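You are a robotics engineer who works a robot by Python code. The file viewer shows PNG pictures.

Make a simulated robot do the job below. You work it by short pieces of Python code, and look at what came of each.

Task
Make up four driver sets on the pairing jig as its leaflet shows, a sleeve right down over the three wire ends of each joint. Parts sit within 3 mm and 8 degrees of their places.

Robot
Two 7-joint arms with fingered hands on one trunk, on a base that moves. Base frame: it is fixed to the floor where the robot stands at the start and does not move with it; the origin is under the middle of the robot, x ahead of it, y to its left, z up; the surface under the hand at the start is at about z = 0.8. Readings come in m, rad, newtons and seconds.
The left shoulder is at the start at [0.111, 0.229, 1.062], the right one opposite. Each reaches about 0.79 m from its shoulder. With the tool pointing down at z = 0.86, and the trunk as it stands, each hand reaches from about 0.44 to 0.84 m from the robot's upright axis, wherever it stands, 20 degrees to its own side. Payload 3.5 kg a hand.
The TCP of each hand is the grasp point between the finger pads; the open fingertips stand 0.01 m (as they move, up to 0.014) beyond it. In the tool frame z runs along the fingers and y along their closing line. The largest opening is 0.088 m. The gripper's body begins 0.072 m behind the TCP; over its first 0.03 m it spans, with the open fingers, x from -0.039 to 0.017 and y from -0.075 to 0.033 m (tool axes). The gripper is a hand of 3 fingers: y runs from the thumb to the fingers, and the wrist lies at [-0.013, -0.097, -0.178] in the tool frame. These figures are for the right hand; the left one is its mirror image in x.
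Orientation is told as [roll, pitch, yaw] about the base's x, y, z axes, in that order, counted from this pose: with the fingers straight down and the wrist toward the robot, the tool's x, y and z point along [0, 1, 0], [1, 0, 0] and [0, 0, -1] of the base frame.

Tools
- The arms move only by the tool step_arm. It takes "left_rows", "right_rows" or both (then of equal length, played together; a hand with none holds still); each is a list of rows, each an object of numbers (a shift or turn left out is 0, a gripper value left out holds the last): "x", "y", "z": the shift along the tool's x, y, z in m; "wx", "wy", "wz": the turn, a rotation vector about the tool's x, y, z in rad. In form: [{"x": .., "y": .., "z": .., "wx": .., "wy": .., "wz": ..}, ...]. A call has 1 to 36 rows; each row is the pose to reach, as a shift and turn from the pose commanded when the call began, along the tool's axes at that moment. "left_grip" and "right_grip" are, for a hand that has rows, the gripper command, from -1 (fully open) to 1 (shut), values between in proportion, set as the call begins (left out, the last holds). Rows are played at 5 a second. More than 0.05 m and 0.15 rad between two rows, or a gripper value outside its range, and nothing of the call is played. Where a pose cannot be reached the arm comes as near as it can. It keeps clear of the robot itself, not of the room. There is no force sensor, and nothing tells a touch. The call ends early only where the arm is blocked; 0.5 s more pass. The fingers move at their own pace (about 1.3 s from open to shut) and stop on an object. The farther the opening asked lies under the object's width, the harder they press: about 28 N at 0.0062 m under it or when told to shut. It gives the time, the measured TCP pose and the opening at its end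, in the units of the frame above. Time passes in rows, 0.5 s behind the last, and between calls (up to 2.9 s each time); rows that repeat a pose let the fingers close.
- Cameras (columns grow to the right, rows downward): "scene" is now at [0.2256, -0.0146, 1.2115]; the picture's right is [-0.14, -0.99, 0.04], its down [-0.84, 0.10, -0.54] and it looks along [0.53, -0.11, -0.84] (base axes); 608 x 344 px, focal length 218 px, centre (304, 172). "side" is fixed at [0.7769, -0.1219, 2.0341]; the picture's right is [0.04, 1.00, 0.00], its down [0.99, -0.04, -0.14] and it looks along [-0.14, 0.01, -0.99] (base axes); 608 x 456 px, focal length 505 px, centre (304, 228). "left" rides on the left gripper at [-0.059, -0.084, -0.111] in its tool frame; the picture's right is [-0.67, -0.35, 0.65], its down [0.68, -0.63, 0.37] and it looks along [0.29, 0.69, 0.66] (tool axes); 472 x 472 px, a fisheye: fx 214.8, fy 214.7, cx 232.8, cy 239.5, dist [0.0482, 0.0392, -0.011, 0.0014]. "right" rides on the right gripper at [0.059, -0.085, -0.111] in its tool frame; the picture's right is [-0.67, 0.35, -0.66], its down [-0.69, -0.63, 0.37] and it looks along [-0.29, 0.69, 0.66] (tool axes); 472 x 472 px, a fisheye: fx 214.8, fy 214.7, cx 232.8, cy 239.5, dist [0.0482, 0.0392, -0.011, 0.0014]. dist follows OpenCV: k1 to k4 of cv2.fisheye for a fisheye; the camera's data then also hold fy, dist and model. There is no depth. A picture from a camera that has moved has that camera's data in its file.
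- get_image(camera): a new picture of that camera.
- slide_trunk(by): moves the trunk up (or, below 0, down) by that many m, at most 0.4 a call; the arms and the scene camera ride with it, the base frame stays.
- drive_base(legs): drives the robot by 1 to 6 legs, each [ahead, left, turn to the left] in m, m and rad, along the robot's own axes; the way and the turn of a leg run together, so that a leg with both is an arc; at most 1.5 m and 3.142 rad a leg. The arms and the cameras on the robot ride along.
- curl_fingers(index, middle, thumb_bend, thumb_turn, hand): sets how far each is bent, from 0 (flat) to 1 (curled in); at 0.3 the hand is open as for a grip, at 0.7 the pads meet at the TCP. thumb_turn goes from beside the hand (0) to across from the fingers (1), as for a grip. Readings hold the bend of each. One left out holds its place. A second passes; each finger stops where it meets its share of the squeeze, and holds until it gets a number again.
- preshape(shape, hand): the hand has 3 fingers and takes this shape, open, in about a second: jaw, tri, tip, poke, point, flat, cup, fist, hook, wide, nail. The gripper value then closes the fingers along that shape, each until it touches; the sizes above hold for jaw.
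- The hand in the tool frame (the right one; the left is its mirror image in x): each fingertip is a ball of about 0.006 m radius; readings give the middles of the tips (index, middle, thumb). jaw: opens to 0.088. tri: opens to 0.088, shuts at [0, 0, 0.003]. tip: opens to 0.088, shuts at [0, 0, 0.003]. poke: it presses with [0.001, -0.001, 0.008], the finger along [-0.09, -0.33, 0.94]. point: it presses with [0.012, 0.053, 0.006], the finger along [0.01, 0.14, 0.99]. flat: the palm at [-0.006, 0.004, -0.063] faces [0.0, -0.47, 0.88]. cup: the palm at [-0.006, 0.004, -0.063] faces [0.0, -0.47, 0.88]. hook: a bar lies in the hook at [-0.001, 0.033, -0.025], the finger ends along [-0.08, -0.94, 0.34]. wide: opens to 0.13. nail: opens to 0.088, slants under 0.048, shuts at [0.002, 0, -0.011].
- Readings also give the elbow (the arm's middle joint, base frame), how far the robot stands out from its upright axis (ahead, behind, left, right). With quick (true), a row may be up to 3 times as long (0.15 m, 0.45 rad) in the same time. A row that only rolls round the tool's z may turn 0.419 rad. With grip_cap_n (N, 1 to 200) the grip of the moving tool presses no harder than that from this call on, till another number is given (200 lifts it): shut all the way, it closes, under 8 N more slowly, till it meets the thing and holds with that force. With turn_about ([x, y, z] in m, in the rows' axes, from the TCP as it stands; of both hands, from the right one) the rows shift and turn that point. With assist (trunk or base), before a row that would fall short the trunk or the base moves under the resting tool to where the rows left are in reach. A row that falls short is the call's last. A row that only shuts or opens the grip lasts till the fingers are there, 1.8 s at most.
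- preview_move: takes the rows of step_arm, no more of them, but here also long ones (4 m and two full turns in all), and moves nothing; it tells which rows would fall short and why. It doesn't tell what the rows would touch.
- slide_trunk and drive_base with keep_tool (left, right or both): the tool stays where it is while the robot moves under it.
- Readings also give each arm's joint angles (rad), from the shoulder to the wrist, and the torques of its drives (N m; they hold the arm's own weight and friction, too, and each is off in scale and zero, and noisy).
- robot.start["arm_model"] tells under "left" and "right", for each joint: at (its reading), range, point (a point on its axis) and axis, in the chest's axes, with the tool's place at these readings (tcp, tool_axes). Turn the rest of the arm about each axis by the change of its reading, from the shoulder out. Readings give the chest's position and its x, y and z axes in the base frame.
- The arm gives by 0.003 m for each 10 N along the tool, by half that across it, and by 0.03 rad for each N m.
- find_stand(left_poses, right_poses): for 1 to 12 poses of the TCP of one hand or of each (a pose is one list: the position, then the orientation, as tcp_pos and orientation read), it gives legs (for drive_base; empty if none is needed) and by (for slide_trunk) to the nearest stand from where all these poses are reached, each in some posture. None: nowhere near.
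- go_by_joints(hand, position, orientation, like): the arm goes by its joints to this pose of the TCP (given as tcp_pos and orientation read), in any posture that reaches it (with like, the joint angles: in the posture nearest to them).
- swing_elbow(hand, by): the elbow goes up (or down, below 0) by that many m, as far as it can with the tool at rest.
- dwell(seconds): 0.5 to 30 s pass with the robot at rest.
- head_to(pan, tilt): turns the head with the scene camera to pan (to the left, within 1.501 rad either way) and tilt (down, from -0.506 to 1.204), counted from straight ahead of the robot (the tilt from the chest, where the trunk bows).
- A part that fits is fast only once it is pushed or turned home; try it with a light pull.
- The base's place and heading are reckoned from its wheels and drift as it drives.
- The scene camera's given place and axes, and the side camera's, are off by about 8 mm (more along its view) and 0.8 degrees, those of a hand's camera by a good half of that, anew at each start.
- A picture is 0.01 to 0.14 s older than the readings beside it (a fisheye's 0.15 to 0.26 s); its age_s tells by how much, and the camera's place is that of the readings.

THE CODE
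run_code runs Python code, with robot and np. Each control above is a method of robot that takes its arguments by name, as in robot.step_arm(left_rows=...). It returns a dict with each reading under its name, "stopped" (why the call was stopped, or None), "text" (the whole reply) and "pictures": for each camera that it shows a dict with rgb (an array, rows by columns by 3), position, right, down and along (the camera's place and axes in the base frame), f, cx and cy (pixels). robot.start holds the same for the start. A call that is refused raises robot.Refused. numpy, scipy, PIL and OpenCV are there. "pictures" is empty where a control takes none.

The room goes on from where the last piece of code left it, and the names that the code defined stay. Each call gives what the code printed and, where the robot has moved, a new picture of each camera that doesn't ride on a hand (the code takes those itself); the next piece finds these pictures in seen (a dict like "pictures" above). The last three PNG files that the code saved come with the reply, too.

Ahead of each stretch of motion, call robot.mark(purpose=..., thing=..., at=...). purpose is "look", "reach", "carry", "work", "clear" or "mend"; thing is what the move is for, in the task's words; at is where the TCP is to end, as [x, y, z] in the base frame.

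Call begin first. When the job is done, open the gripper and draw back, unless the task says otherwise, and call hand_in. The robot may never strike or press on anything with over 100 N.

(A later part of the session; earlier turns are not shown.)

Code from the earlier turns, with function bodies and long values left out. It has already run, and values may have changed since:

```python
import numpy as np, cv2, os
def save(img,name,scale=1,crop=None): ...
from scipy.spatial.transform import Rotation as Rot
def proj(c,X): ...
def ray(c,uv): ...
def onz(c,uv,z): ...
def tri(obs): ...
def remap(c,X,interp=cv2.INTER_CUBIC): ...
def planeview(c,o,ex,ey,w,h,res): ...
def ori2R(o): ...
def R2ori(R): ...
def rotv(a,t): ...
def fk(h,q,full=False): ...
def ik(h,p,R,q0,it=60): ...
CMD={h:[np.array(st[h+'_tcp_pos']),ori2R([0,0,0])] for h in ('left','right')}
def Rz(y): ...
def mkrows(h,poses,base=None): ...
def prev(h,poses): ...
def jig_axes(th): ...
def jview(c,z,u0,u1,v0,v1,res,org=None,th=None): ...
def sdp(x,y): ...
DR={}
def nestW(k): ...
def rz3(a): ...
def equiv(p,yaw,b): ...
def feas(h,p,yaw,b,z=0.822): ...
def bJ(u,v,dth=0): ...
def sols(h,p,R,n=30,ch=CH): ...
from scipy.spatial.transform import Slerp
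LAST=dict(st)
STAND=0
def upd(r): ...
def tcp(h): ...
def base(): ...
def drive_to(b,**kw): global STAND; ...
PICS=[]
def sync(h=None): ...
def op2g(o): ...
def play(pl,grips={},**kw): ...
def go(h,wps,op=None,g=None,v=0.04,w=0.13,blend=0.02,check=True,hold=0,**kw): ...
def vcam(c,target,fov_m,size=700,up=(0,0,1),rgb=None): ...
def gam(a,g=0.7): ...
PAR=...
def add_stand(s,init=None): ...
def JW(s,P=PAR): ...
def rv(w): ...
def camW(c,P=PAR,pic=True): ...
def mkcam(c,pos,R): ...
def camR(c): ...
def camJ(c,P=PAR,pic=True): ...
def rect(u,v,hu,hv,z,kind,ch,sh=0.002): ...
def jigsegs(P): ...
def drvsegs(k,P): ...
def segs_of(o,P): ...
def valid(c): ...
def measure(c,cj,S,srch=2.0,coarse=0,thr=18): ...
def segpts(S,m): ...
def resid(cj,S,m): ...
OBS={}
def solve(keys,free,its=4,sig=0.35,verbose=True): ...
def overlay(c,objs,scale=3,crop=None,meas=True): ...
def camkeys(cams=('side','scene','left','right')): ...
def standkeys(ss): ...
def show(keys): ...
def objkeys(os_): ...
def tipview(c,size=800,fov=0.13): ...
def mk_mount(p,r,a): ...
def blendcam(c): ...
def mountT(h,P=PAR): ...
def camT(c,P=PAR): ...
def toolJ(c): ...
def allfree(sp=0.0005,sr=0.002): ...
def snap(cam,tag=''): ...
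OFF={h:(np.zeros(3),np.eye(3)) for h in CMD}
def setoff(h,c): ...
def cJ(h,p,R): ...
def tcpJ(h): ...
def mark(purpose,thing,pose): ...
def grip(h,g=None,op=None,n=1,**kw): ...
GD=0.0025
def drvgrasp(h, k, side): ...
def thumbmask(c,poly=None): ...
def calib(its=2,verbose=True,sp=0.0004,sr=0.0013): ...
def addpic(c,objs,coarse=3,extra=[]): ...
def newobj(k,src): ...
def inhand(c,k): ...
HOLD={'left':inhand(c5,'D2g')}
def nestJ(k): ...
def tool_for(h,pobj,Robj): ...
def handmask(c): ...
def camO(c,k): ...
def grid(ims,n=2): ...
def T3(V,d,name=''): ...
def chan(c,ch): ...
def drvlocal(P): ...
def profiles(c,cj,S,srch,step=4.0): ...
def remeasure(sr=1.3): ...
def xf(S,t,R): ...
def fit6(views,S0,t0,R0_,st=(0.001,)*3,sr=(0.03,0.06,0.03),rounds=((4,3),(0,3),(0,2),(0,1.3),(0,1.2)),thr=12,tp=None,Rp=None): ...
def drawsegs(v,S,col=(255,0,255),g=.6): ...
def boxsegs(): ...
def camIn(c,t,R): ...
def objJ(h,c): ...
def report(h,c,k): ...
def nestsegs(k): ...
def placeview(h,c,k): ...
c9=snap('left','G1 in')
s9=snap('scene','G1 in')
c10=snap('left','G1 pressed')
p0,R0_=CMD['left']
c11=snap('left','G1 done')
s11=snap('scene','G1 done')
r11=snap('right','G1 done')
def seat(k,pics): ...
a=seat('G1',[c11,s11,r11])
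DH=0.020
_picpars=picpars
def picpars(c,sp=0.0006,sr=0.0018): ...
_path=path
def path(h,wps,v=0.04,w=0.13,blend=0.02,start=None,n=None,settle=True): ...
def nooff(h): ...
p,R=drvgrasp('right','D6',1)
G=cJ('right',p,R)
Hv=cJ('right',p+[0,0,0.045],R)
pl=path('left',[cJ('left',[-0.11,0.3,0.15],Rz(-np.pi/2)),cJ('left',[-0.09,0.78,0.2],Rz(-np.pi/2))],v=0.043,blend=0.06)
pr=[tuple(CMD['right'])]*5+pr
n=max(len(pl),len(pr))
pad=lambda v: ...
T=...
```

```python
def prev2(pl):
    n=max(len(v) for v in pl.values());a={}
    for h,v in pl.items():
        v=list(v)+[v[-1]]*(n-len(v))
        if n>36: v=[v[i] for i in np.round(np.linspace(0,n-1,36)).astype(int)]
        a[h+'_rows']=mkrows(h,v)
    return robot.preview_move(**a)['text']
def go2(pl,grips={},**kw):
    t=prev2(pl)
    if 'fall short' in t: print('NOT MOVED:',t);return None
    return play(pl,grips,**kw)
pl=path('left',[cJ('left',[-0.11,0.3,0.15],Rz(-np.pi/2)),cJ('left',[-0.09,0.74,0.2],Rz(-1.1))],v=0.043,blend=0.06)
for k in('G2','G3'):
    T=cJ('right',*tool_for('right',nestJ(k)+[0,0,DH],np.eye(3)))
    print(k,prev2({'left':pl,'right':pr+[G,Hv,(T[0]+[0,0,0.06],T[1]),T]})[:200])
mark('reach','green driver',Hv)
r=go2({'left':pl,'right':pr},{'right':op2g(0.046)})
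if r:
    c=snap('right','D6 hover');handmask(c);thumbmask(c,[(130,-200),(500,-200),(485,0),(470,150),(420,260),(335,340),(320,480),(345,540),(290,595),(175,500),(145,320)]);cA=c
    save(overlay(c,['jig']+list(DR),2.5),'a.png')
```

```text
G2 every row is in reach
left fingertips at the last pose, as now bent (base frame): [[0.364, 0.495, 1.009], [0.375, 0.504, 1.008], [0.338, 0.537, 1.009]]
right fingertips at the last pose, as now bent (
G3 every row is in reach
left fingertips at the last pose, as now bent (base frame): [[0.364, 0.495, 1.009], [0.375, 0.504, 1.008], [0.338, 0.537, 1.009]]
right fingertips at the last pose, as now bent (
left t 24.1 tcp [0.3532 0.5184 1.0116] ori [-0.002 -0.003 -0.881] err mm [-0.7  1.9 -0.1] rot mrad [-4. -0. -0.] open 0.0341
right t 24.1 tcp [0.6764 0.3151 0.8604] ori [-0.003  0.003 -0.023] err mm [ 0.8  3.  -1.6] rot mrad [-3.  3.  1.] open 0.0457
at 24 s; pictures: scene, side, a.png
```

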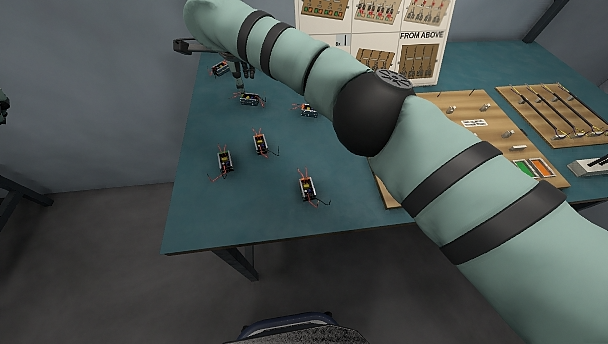

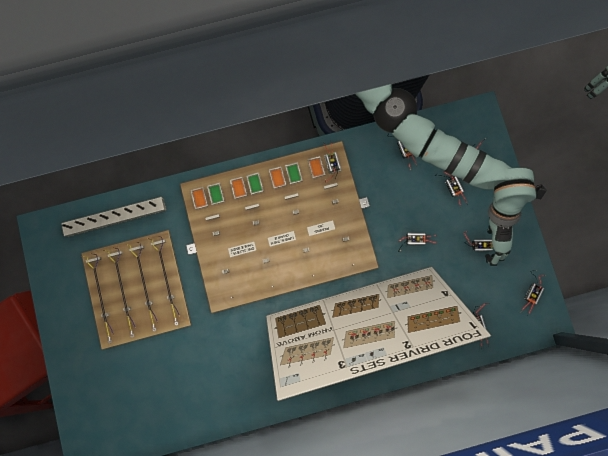

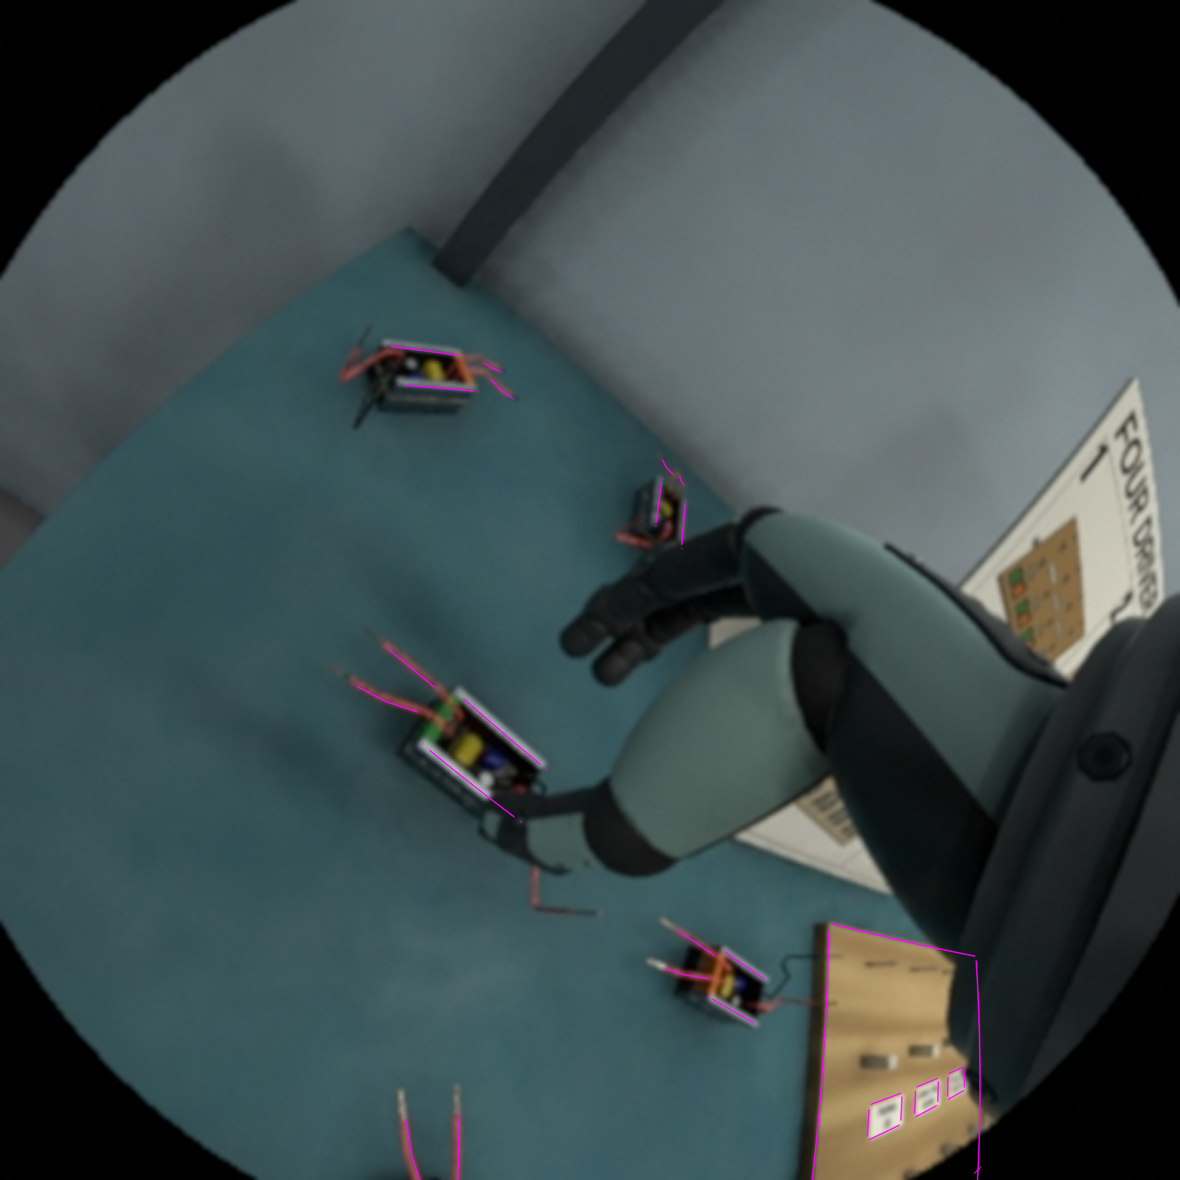

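```python
OPENPOLY=[(130,-200),(500,-200),(485,0),(470,150),(420,260),(335,340),(320,480),(345,540),(290,595),(175,500),(145,320)]
def hsnap(h,tag,opened=False):
    c=snap(h,tag);handmask(c);thumbmask(c,OPENPOLY if opened else None);return c
addpic(cA,['jig','D3','D6','D7','D8'],3,extra=objkeys(['D6','D7','D8']));calib(2,True,0.0006,0.0018);addpic(cA,['jig','D3','D6','D7','D8'],0);calib(2,False,0.0006,0.0018);show(objkeys(['D6','D7','D8']))
def pick(h,k,side,c,others,thing,cap=10,dx=0.0):
    setoff(h,c);p,R=drvgrasp(h,k,side);p=p+rz3(PAR[k+'_2'])@[dx,0,0];G=cJ(h,p,R);mark('reach',thing,G)
    if not go(h,[cJ(h,p+[0,0,0.025],R),G],v=0.02): return
    grip(h,1,grip_cap_n=cap);print(LAST[h+'_fingertips'])
    c2=hsnap(h,k+' gripped');newobj(k+'g',k);addpic(c2,others+[k+'g'],3,extra=objkeys([k+'g']))
    HOLD[h]=inhand(c2,k+'g');print('hold',HOLD[h][0],Rot.from_matrix(HOLD[h][1]).as_euler('xyz',degrees=True));setoff(h,c2)
    return c2
def holdview(h,c,size=800): return drawsegs(vcam(camT(c),[0.012*(1 if h=='right' else -1),0,0.005],0.12,size,up=(0,0,-1)),xf(drvlocal(PAR)+boxsegs(),*HOLD[h]))
cB=pick('right','D6',1,cA,['jig','D3','D7'],'green driver')
save(np.hstack([holdview('right',cB),tipview(cB)]),'a.png')
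```

```text
23 D6 hover {'jig': (50, 0.35), 'D3': (22, 0.09), 'D6': (34, 0.08), 'D7': (25, 0.08), 'D8': (11, 0.14)} [-0.37 -1.14 -0.01  1.58  0.35  1.73]
bu=164.96(0.12) bv=209.81(0.10) nu=-115.15(0.12) nl=23.17(0.06) nw=14.46(0.05) nh=6.37(0.11) np=21.04(0.05) pitch=100.00(0.02) lu=35.39(0.10) lh=11.89(0.07) lw=33.43(0.12) cu=-59.07(0.28) ch=12.15(0.51) cl=17.00(3.00) dl=21.25(0.09) dw=10.94(0.04) dz=7.96(0.28) wby=5.13(0.13) wbz=3.26(0.20) wmy=7.36(0.10) wmz=-1.45(0.18) wex=-48.91(0.15) wey=8.64(0.14) wez=-5.14(0.25) zJ=811.61(2.27)
scene0=9.10(0.63) scene1=-0.15(1.36) scene2=19.82(1.97) scene3=1.73(1.09) scene4=1.33(1.22) scene5=-0.87(1.45)
left0=-1.55(1.55) left1=4.55(0.92) left2=-5.53(1.54) left3=4.16(1.22) left4=-5.09(1.06) left5=-3.30(1.18)
right0=2.77(1.55) right1=-3.63(1.05) right2=6.83(1.58) right3=11.92(1.47) right4=-2.40(1.23) right5=0.61(1.29)
s1_0=603.12(0.62) s1_1=-185.97(0.58) s1_2=220.22(1.38)
23 D6 hover {'jig': (50, 0.32), 'D3': (22, 0.07), 'D6': (34, 0.06), 'D7': (25, 0.06), 'D8': (11, 0.13)} [-0.23 -0.6  -0.18  0.5  -0.12  0.75]
D6_0=178.84(0.36) D6_1=469.80(0.42) D6_2=-1817.66(5.47) D7_0=322.78(0.59) D7_1=553.92(0.53) D7_2=2365.73(9.68) D8_0=358.73(0.91) D8_1=401.47(0.54) D8_2=3170.59(21.69)
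offset mm [-0.4 -2.5  0.9] mrad [ 1.4 -0.8 -1.9]
right t 25.5 tcp [0.6763 0.3118 0.8163] ori [-0.003  0.003 -0.023] err mm [ 1.   1.8 -1.6] rot mrad [-4.  4.  6.] open 0.0457
right t 27.3 tcp [0.6764 0.3117 0.8163] ori [-0.003  0.003 -0.023] err mm [ 1.1  1.7 -1.6] rot mrad [-4.  4.  6.] open 0.0207
[[0.0061, 0.0154, 0.0033], [-0.0094, 0.0158, 0.0021], [0.0002, -0.0184, 0.0022]]
24 D6 gripped {'jig': (21, 0.3), 'D3': (22, 0.15), 'D7': (25, 0.11), 'D6g': (34, 0.1)} [-0.39 -0.14  0.41 -1.03 -1.4   0.31]
hold [-0.0005 -0.0017 -0.0021] [179.9523  -0.1687 179.9169]
offset mm [-0.8 -1.7  0.5] mrad [ 4.3 -0.  -5.7]
at 27 s; pictures: scene, side, a.png
```

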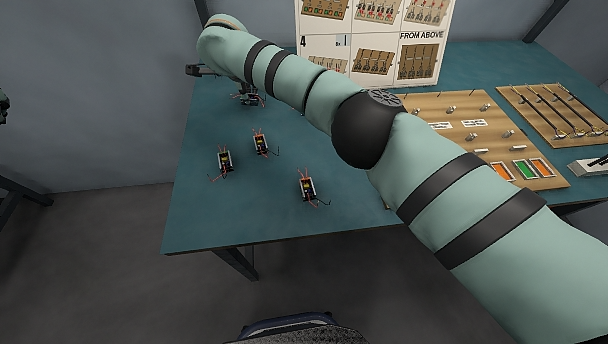

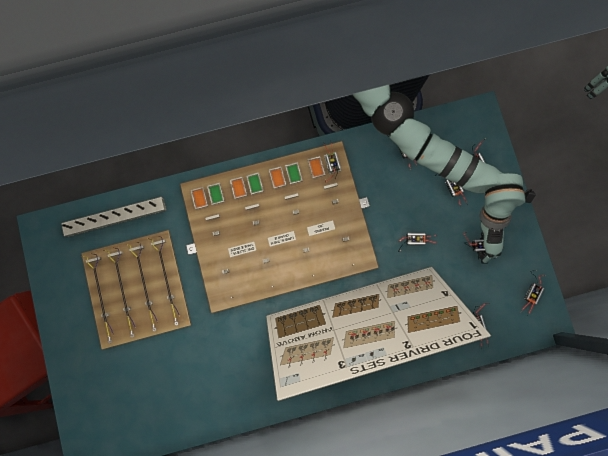

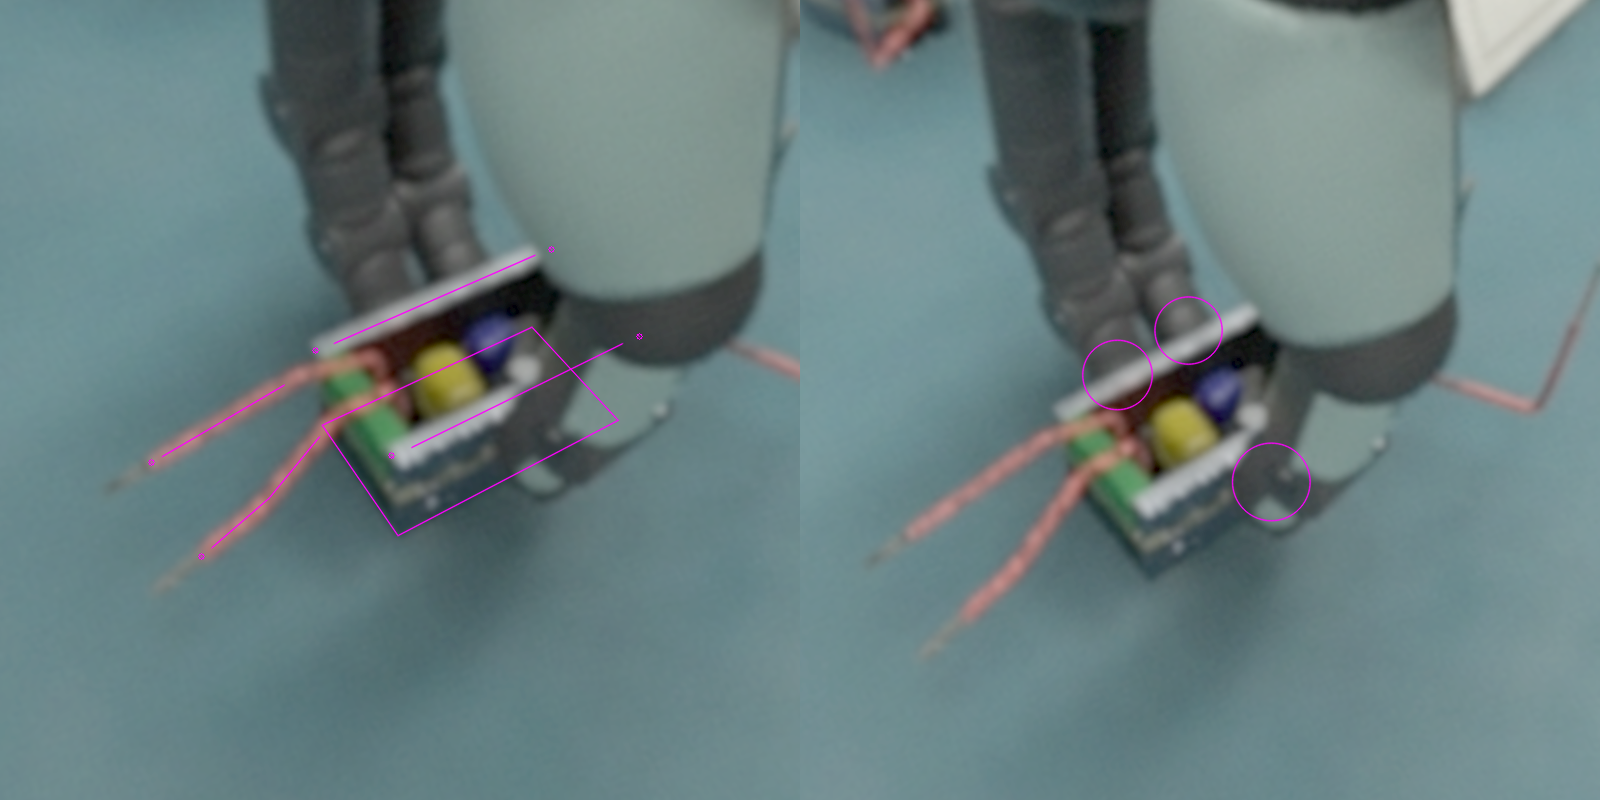

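```python
def measure_held(h,k,tag,extra=('scene',),st=(0.001,)*3):
    c=hsnap(h,tag);addpic(c,['jig'],4);tl=toolJ(c);V=[(c,camT(c))];pics=[c]
    for e in extra:
        s=snap(e,tag);addpic(s,['jig'],3);V.append((s,camIn(s,*tl)));pics.append(s)
    H0=HOLD[h];a=fit6(V[:1],drvlocal(PAR),*H0,st=st)
    if len(V)>1: a=fit6(V,drvlocal(PAR),*a,tp=H0[0],Rp=H0[1],st=st,rounds=((0,2),(0,1.5),(0,1.2)))
    HOLD[h]=a;report(h,c,k);setoff(h,c);return pics
def pviews(h,pics,k):
    o=objJ(h,pics[0]);out=[]
    for c in pics:
        v=vcam(camJ(c),nestJ(k)+[-0.005,0,0.018],0.11,640)
        im=drawsegs(v,xf(drvlocal(PAR)+boxsegs(),*o));out.append(drawsegs(dict(v,rgb=im),jigsegs(PAR),(255,255,0),0))
    return np.hstack(out)
nooff('right');OFF['right']=(np.array([0,-0.001,0.0]),np.eye(3))
T=cJ('right',*tool_for('right',nestJ('G3')+[0,0,DH+0.014],np.eye(3)));mark('carry','green driver',T)
p0,R0_=CMD['right'];Rm=Slerp([0,1],Rot.from_matrix([R0_,T[1]]))(0.45).as_matrix()
mid=cJ('right',[0.0,0.27,0.10],np.eye(3))[0]
if go('right',[(p0+[0,0,0.065],R0_),(mid,Rm),(T[0]+[0,0,0.05],T[1]),T],v=0.04,w=0.13,blend=0.03):
    pc=measure_held('right','G3','G3 hover');save(pviews('right',pc,'G3'),'a.png')
```

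```text
right t 32.5 tcp [ 0.493  -0.2386  0.8437] ori [-0.003  0.001  1.788] err mm [-3.3  0.2  0.2] rot mrad [-2. -0. -2.] open 0.019
25 G3 hover {'jig': (272, 0.19)} [ 0.83 -0.5  -1.19  3.45 -0.08 -1.19]
26 G3 hover {'jig': (267, 0.07)} [ 0.12 -0.33 -0.11 -0.09  0.21  0.27]
fit6 n 34 med 0.08 dx [ -0.42   0.27   0.47   3.87 -20.8   -8.54] sig [ 0.18  0.48  0.66 11.69 14.08  9.72]
fit6 n 52 med 0.09 dx [ -0.5   -0.13   1.02   1.14 -24.56 -11.68] sig [0.13 0.16 0.21 9.35 7.78 5.46]
driver bottom rel. nest mm [-2.06  0.35 14.82] rpy deg [ 0.27 -1.46 -0.83]
offset mm [ 2.1 -0.9  0.2] mrad [-3.5  0.2  2.8]
at 32 s; pictures: scene, side, a.png
```

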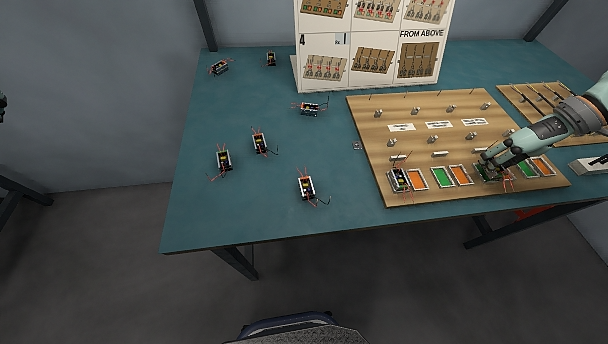

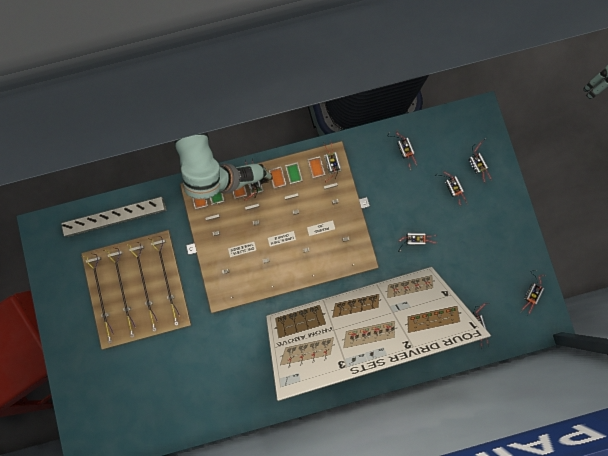

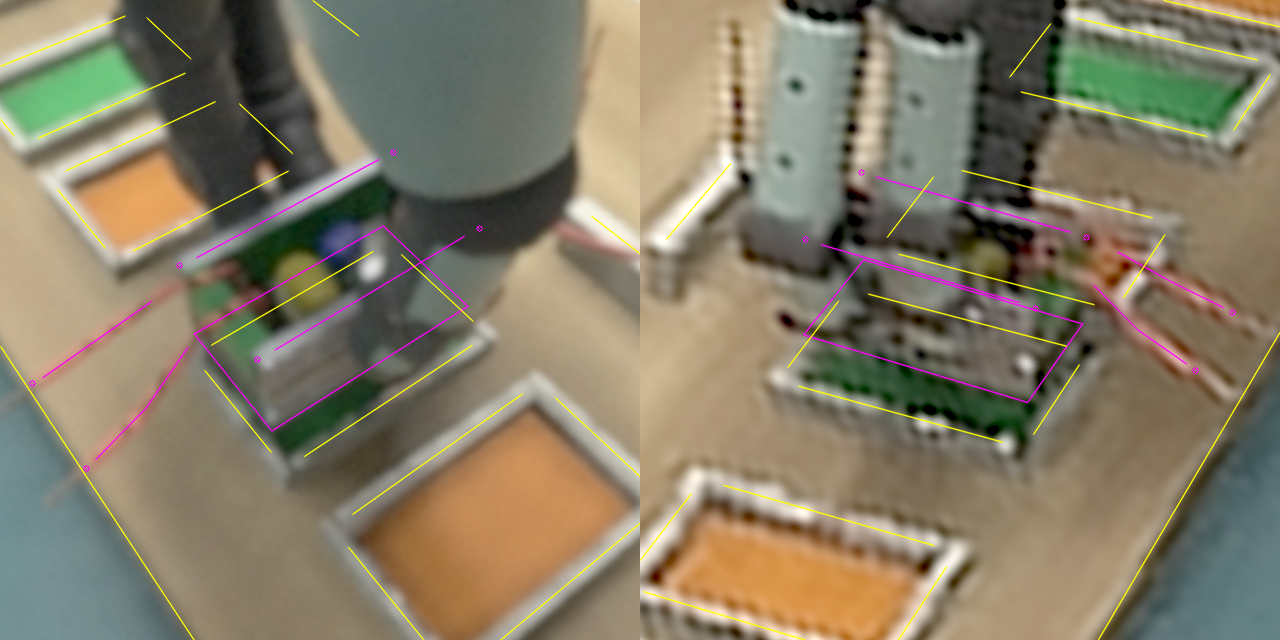

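```python
def lower(h,k,z,v=0.004):
    T=cJ(h,*tool_for(h,nestJ(k)+[0,0,DH+z],np.eye(3)));return go(h,[T],v=v)
def lat(h,c,k):
    p,R=objJ(h,c);return p+R@[0,0,-DH]-nestJ(k)
lower('right','G3',0.0075)
pc=measure_held('right','G3','G3 low',st=(0.0005,)*3);e=lat('right',pc[0],'G3');ims=[pviews('right',pc,'G3')]
if np.abs(e[:2]).max()<0.0012:
    lower('right','G3',-0.0012,0.003)
    pc=measure_held('right','G3','G3 in',st=(0.0007,)*3);ims.append(pviews('right',pc,'G3'))
save(np.vstack(ims),'a.png')
```

```text
right t 33.6 tcp [ 0.4956 -0.2384  0.8371] ori [0.022 0.003 1.804] err mm [-3.1  0.2  0.9] rot mrad [ 1. -0. -0.] open 0.019
27 G3 low {'jig': (265, 0.21)} [ 0.7  -1.1  -1.37  2.8  -0.57  0.81]
28 G3 low {'jig': (269, 0.08)} [ 0.11 -0.38 -0.13 -0.22  0.27  0.36]
fit6 n 34 med 0.07 dx [ 0.05  0.01  0.02 -2.54 -4.69 -3.  ] sig [ 0.15  0.28  0.39 10.81 13.5   9.24]
fit6 n 48 med 0.1 dx [  0.15   0.21  -0.29   4.5  -11.13  -7.32] sig [0.14 0.17 0.22 9.62 7.93 5.63]
driver bottom rel. nest mm [ 0.31 -0.96  7.98] rpy deg [ 0.3  -0.75 -0.25]
offset mm [ 1.9  0.3 -0.6] mrad [-4.6  1.9 -0.3]
right t 35.0 tcp [ 0.4964 -0.2365  0.829 ] ori [0.032 0.012 1.805] err mm [-2.   1.1  2. ] rot mrad [-2. -4. -3.] open 0.0191
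29 G3 in {'jig': (258, 0.2)} [ 0.62 -0.57 -0.46 -0.38  4.81 -2.08]
30 G3 in {'jig': (266, 0.08)} [ 0.08 -0.3  -0.11 -0.14  0.23  0.27]
fit6 n 33 med 0.07 dx [-0.22  0.02  0.   -5.38  5.69  8.23] sig [ 0.16  0.38  0.53 11.03 13.86  9.66]
fit6 n 47 med 0.1 dx [-0.15  0.35 -0.47  1.39 -1.94  3.79] sig [0.15 0.17 0.22 9.62 8.16 5.72]
driver bottom rel. nest mm [-0.37  0.37  0.27] rpy deg [-0.21  0.11 -0.06]
offset mm [ 2.1  0.3 -2.5] mrad [ 1.1 -0.8  4.6]
at 35 s; pictures: scene, side, a.png
```

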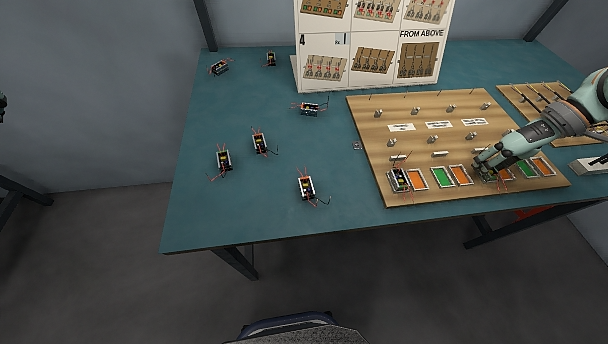

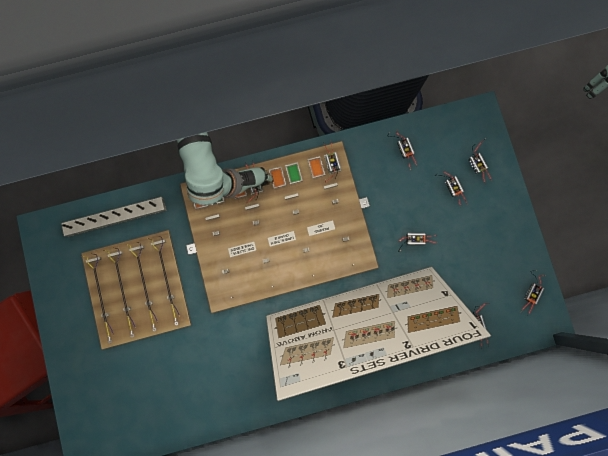

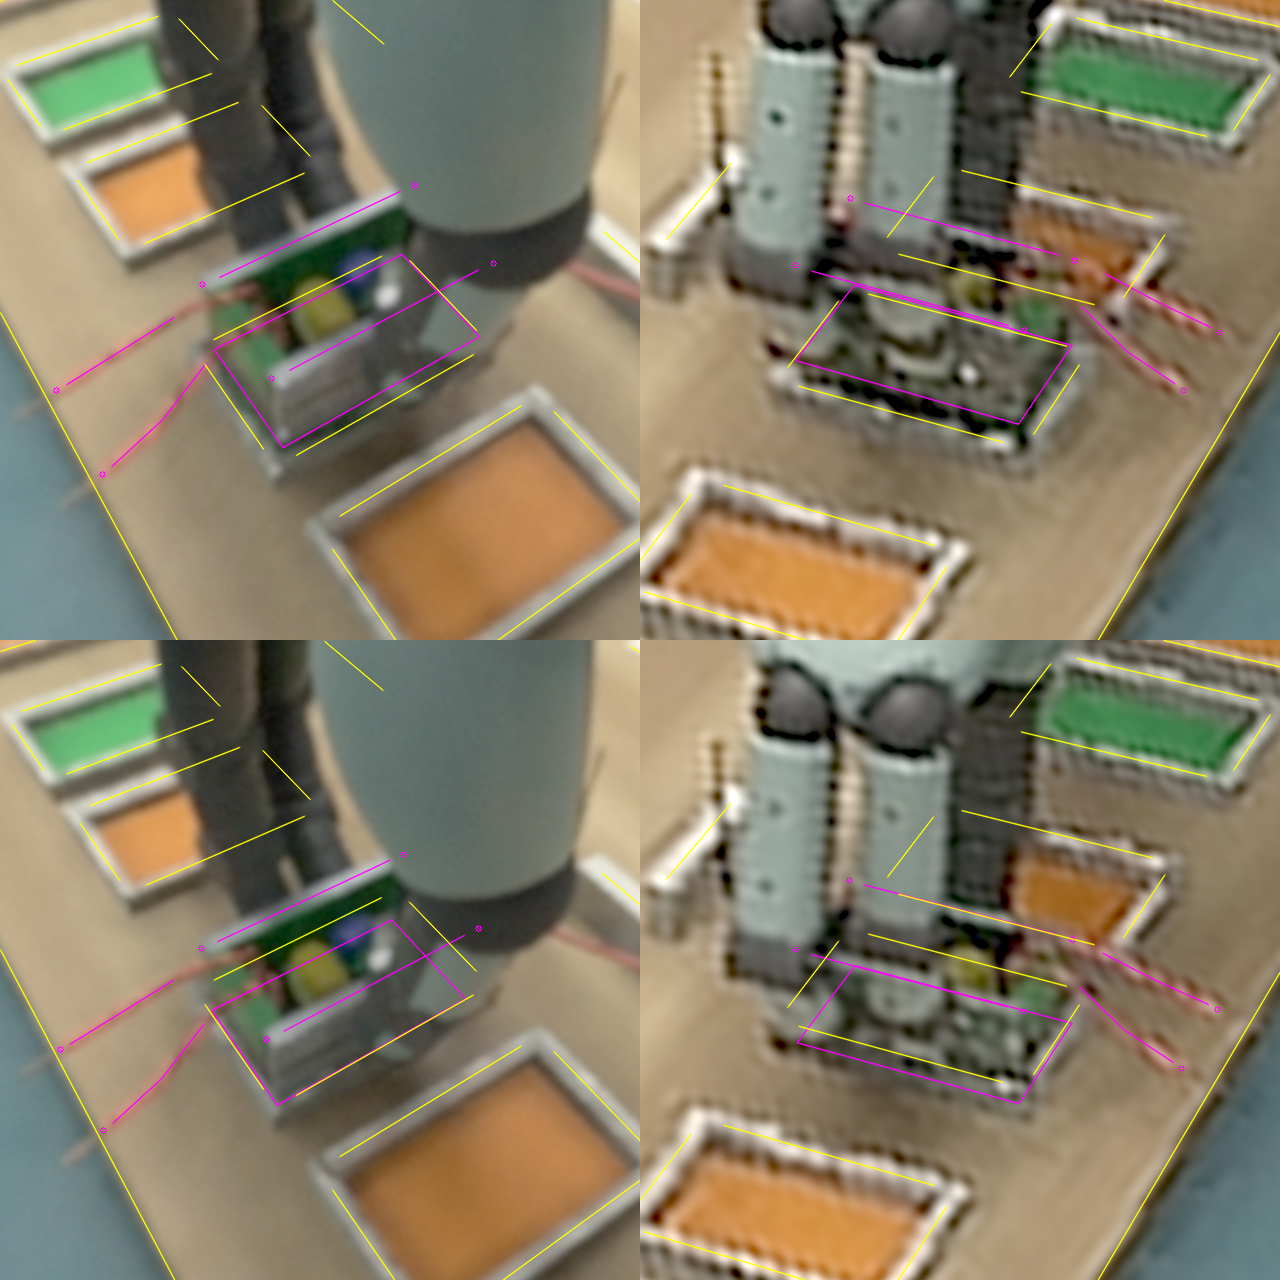

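```python
def release(h,thing,op=0.034,up=0.06,then=[]):
    p0,R0_=CMD[h];wp=[(p0+[0,0,up],R0_)]+then;mark('clear',thing,wp[-1])
    st0=(p0+[0,0,0.0012],R0_)
    return go2({h:[st0]*2+path(h,wp,v=0.022 if not then else 0.035,start=st0)},{h:op2g(op)})
release('right','green driver',up=0.075)
c=hsnap('right','G3 done');addpic(c,['jig'],3);s=snap('scene','G3 done');addpic(s,['jig'],2);l=snap('left','parked');addpic(l,['jig'],3)
a=seat('G3',[c,s,l]);calib(2,True,0.0006,0.0018)
save(np.hstack([cv2.resize(gam(x['rgb'],.6),None,fx=1.8,fy=1.8,interpolation=cv2.INTER_CUBIC) for x in (l,c)]),'a.png')
save(gam(s['rgb'],.5),'b.png',2.5)
```

```text
NOT MOVED: right hand would fall short: row 6, 7, 8 (row 6: joint 5 at its end (1 is at the shoulder); short by 0.02 m and 0.0 rad; another posture of the arm reaches the last pose; with assist the robot looks for a place from which the rows are in reach)
right fingertips at the last pose, as now bent (base frame): [[0.488, -0.224, 0.9], [0.501, -0.221, 0.9], [0.499, -0.254, 0.9]]
31 G3 done {'jig': (258, 0.19)} [ 0.62 -0.55 -0.48 -0.37  4.77 -2.06]
32 G3 done {'jig': (266, 0.08)} [ 0.08 -0.31 -0.11 -0.13  0.24  0.27]
33 parked {'jig': (111, 0.19)} [ 0.15 -0.74  0.19 -0.1  -0.23 -2.1 ]
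fit6 n 57 med 0.13 dx [-0.25  0.44 -0.21 -3.77  1.65 -1.52] sig [0.14 0.17 0.23 9.98 8.17 5.75]
G3 top centre rel. nest mm [-0.25  0.44 20.29] rpy deg [-0.22  0.09 -0.09]
bu=165.02(0.10) bv=209.86(0.09) nu=-115.20(0.10) nl=23.33(0.04) nw=14.58(0.03) nh=6.39(0.09) np=21.03(0.03) pitch=100.00(0.02) lu=35.42(0.09) lh=11.97(0.05) lw=33.40(0.09) cu=-58.81(0.26) ch=11.33(0.36) cl=17.00(3.00) dl=21.25(0.08) dw=10.94(0.04) dz=8.11(0.24) wby=5.13(0.12) wbz=3.28(0.19) wmy=7.37(0.09) wmz=-1.46(0.17) wex=-48.89(0.15) wey=8.62(0.13) wez=-5.14(0.24) zJ=811.73(2.25)
scene0=9.25(0.50) scene1=0.04(1.30) scene2=19.58(1.93) scene3=1.80(0.83) scene4=1.20(0.91) scene5=-1.10(1.03)
left0=-1.51(1.53) left1=4.42(0.87) left2=-5.77(1.50) left3=4.30(0.97) left4=-5.27(0.90) left5=-3.12(0.94)
right0=2.39(1.48) right1=-2.88(0.92) right2=6.64(1.50) right3=13.23(0.95) right4=-1.21(0.84) right5=1.75(0.88)
s1_0=603.02(0.32) s1_1=-185.92(0.28) s1_2=220.29(0.95)
at 35 s; pictures: scene, side, a.png, b.png
```

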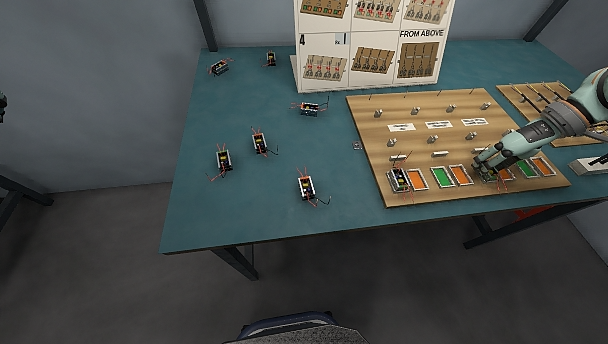

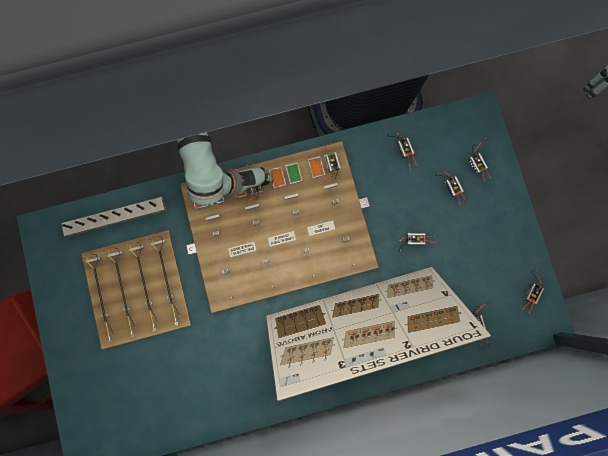

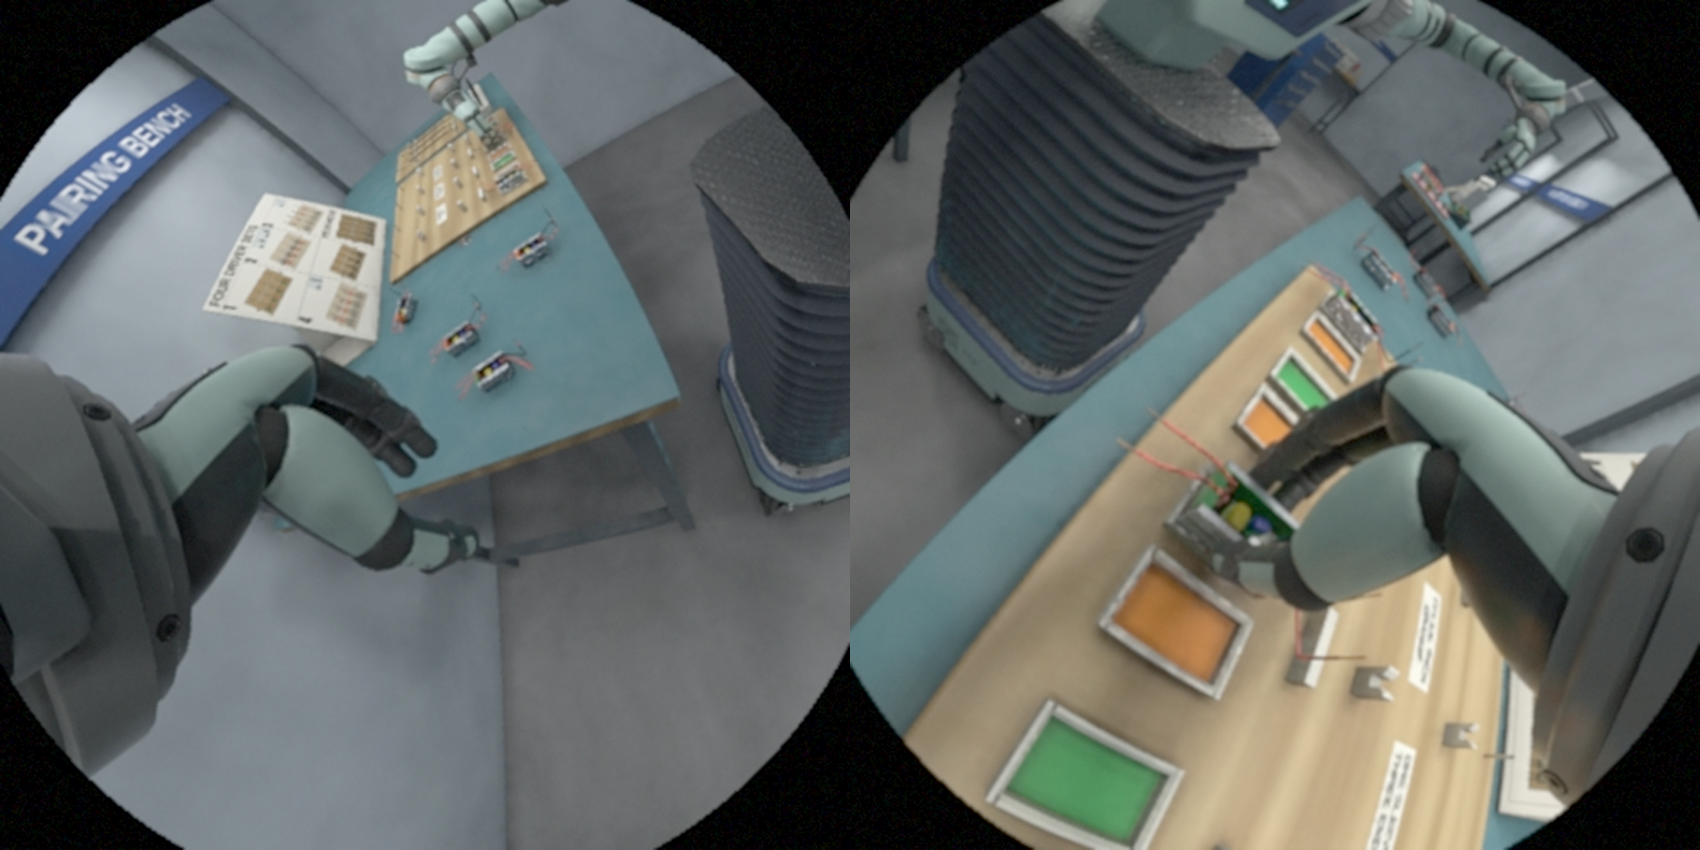

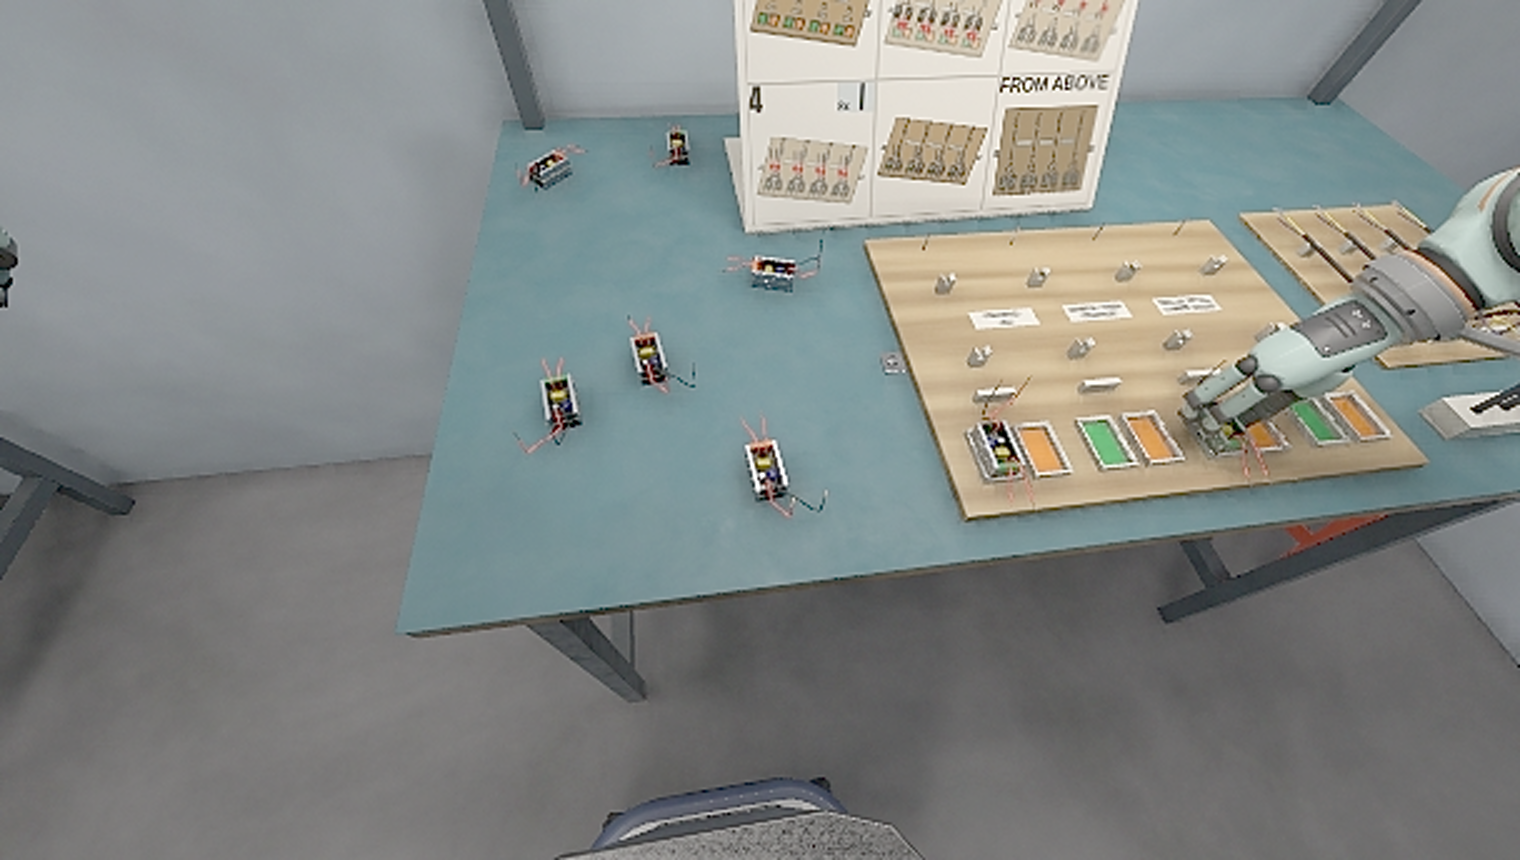

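```python
for k in list(OBS):
    if k[0] in(31,32): del OBS[k]
cr,cs,cl_=c,s,l
def toB(X): b=base();return rz3(-b[2])@(X-np.r_[b[:2],0])
def camB(c):
    pos,R=camW(c);b=base();return mkcam(c,toB(pos),rz3(-b[2])@R)
for z in (0.8,0.85,0.9):
    print(z,'scene',onz(camB(cs),np.array([(556,857),(700,828),(815,812),(890,826),(920,857)])/2.5,z)[:,:2].round(3).tolist())
    print('  left',onz(camB(cl_),np.array([(712,135),(692,165),(692,190),(765,265),(805,283)])/1.8,z)[:,:2].round(3).tolist())
print('legs foot J',onz(camJ(cs),np.array([(640,700),(1165,622),(128,512)])/2.5,-0.8117))
print('table J',onz(camJ(cs),np.array([(398,632),(503,121),(1340,99),(1515,493)])/2.5,-0.012),'post',onz(camJ(cs),np.array([(533,128)])/2.5,-0.012))
print('leaflet foot',onz(camJ(cs),np.array([(725,139),(745,232),(1093,212)])/2.5,-0.012))
print('base front',onz(camB(cs),np.array([(612,815),(700,787),(790,777),(825,780)])/2.5,0.2))
Rj,tj=JW(STAND);print('base J',Rj.T@(np.r_[base()[:2],0]-tj))
Tp=cJ('right',[-0.13,0.02,0.2],Rz(0.7))
r=release('right','green driver',up=0.04,then=[cJ('right',[-0.12,-0.015,0.10],Rz(1.35)),Tp])
if r:
    c=hsnap('right','G3 done');addpic(c,['jig'],3);s=snap('scene','G3 done');addpic(s,['jig'],2)
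    a=seat('G3',[c,s]);save(cv2.resize(gam(c['rgb'],.7),None,fx=2.5,fy=2.5,interpolation=cv2.INTER_CUBIC),'a.png')
```

```text
0.8 scene [[0.213, 0.077], [0.215, -0.004], [0.213, -0.072], [0.2, -0.115], [0.184, -0.128]]
  left [[0.155, -0.132], [0.206, -0.092], [0.229, -0.048], [0.223, 0.098], [0.202, 0.134]]
0.85 scene [[0.216, 0.064], [0.218, -0.007], [0.216, -0.066], [0.205, -0.103], [0.19, -0.115]]
  left [[0.187, -0.056], [0.23, -0.023], [0.25, 0.015], [0.244, 0.138], [0.227, 0.169]]
0.9 scene [[0.219, 0.051], [0.22, -0.009], [0.219, -0.06], [0.209, -0.092], [0.197, -0.102]]
  left [[0.219, 0.02], [0.254, 0.047], [0.27, 0.078], [0.266, 0.179], [0.252, 0.204]]
legs foot J [[-0.1518  0.5723 -0.8117]
 [-0.1496 -0.5648 -0.8117]
 [ 0.387   1.701  -0.8117]]
table J [[-0.1942  0.6228 -0.012 ]
 [ 0.4543  0.6245 -0.012 ]
 [ 0.447  -0.6283 -0.012 ]
 [-0.1963 -0.2802 -0.012 ]] post [[ 0.435  0.585 -0.012]]
leaflet foot [[ 0.3938  0.339  -0.012 ]
 [ 0.204   0.3364 -0.012 ]
 [ 0.2065 -0.0896 -0.012 ]]
base front [[ 0.218   0.1554  0.2   ]
 [ 0.2346  0.0242  0.2   ]
 [ 0.2282 -0.1141  0.2   ]
 [ 0.2169 -0.1671  0.2   ]]
base J [-0.5451  0.4335 -0.8117]
right t 37.8 tcp [ 0.4713 -0.1946  1.0122] ori [-0.002  0.     0.929] err mm [-2.6 -0.1  3. ] rot mrad [-2. -1.  4.] open 0.0329
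34 G3 done {'jig': (324, 0.1)} [-0.01 -0.45 -1.07 -1.76 -0.55 -0.18]
35 G3 done {'jig': (290, 0.08)} [ 0.03 -0.05 -0.17 -0.03 -0.2  -0.1 ]
fit6 n 43 med 0.06 dx [  0.16  -0.55  -0.88 -14.74   5.86  -5.82] sig [ 0.23  0.18  0.37 23.16 14.08  6.47]
G3 top centre rel. nest mm [ 0.16 -0.55 19.62] rpy deg [-0.85  0.33 -0.34]
at 38 s; pictures: scene, side, a.png
```

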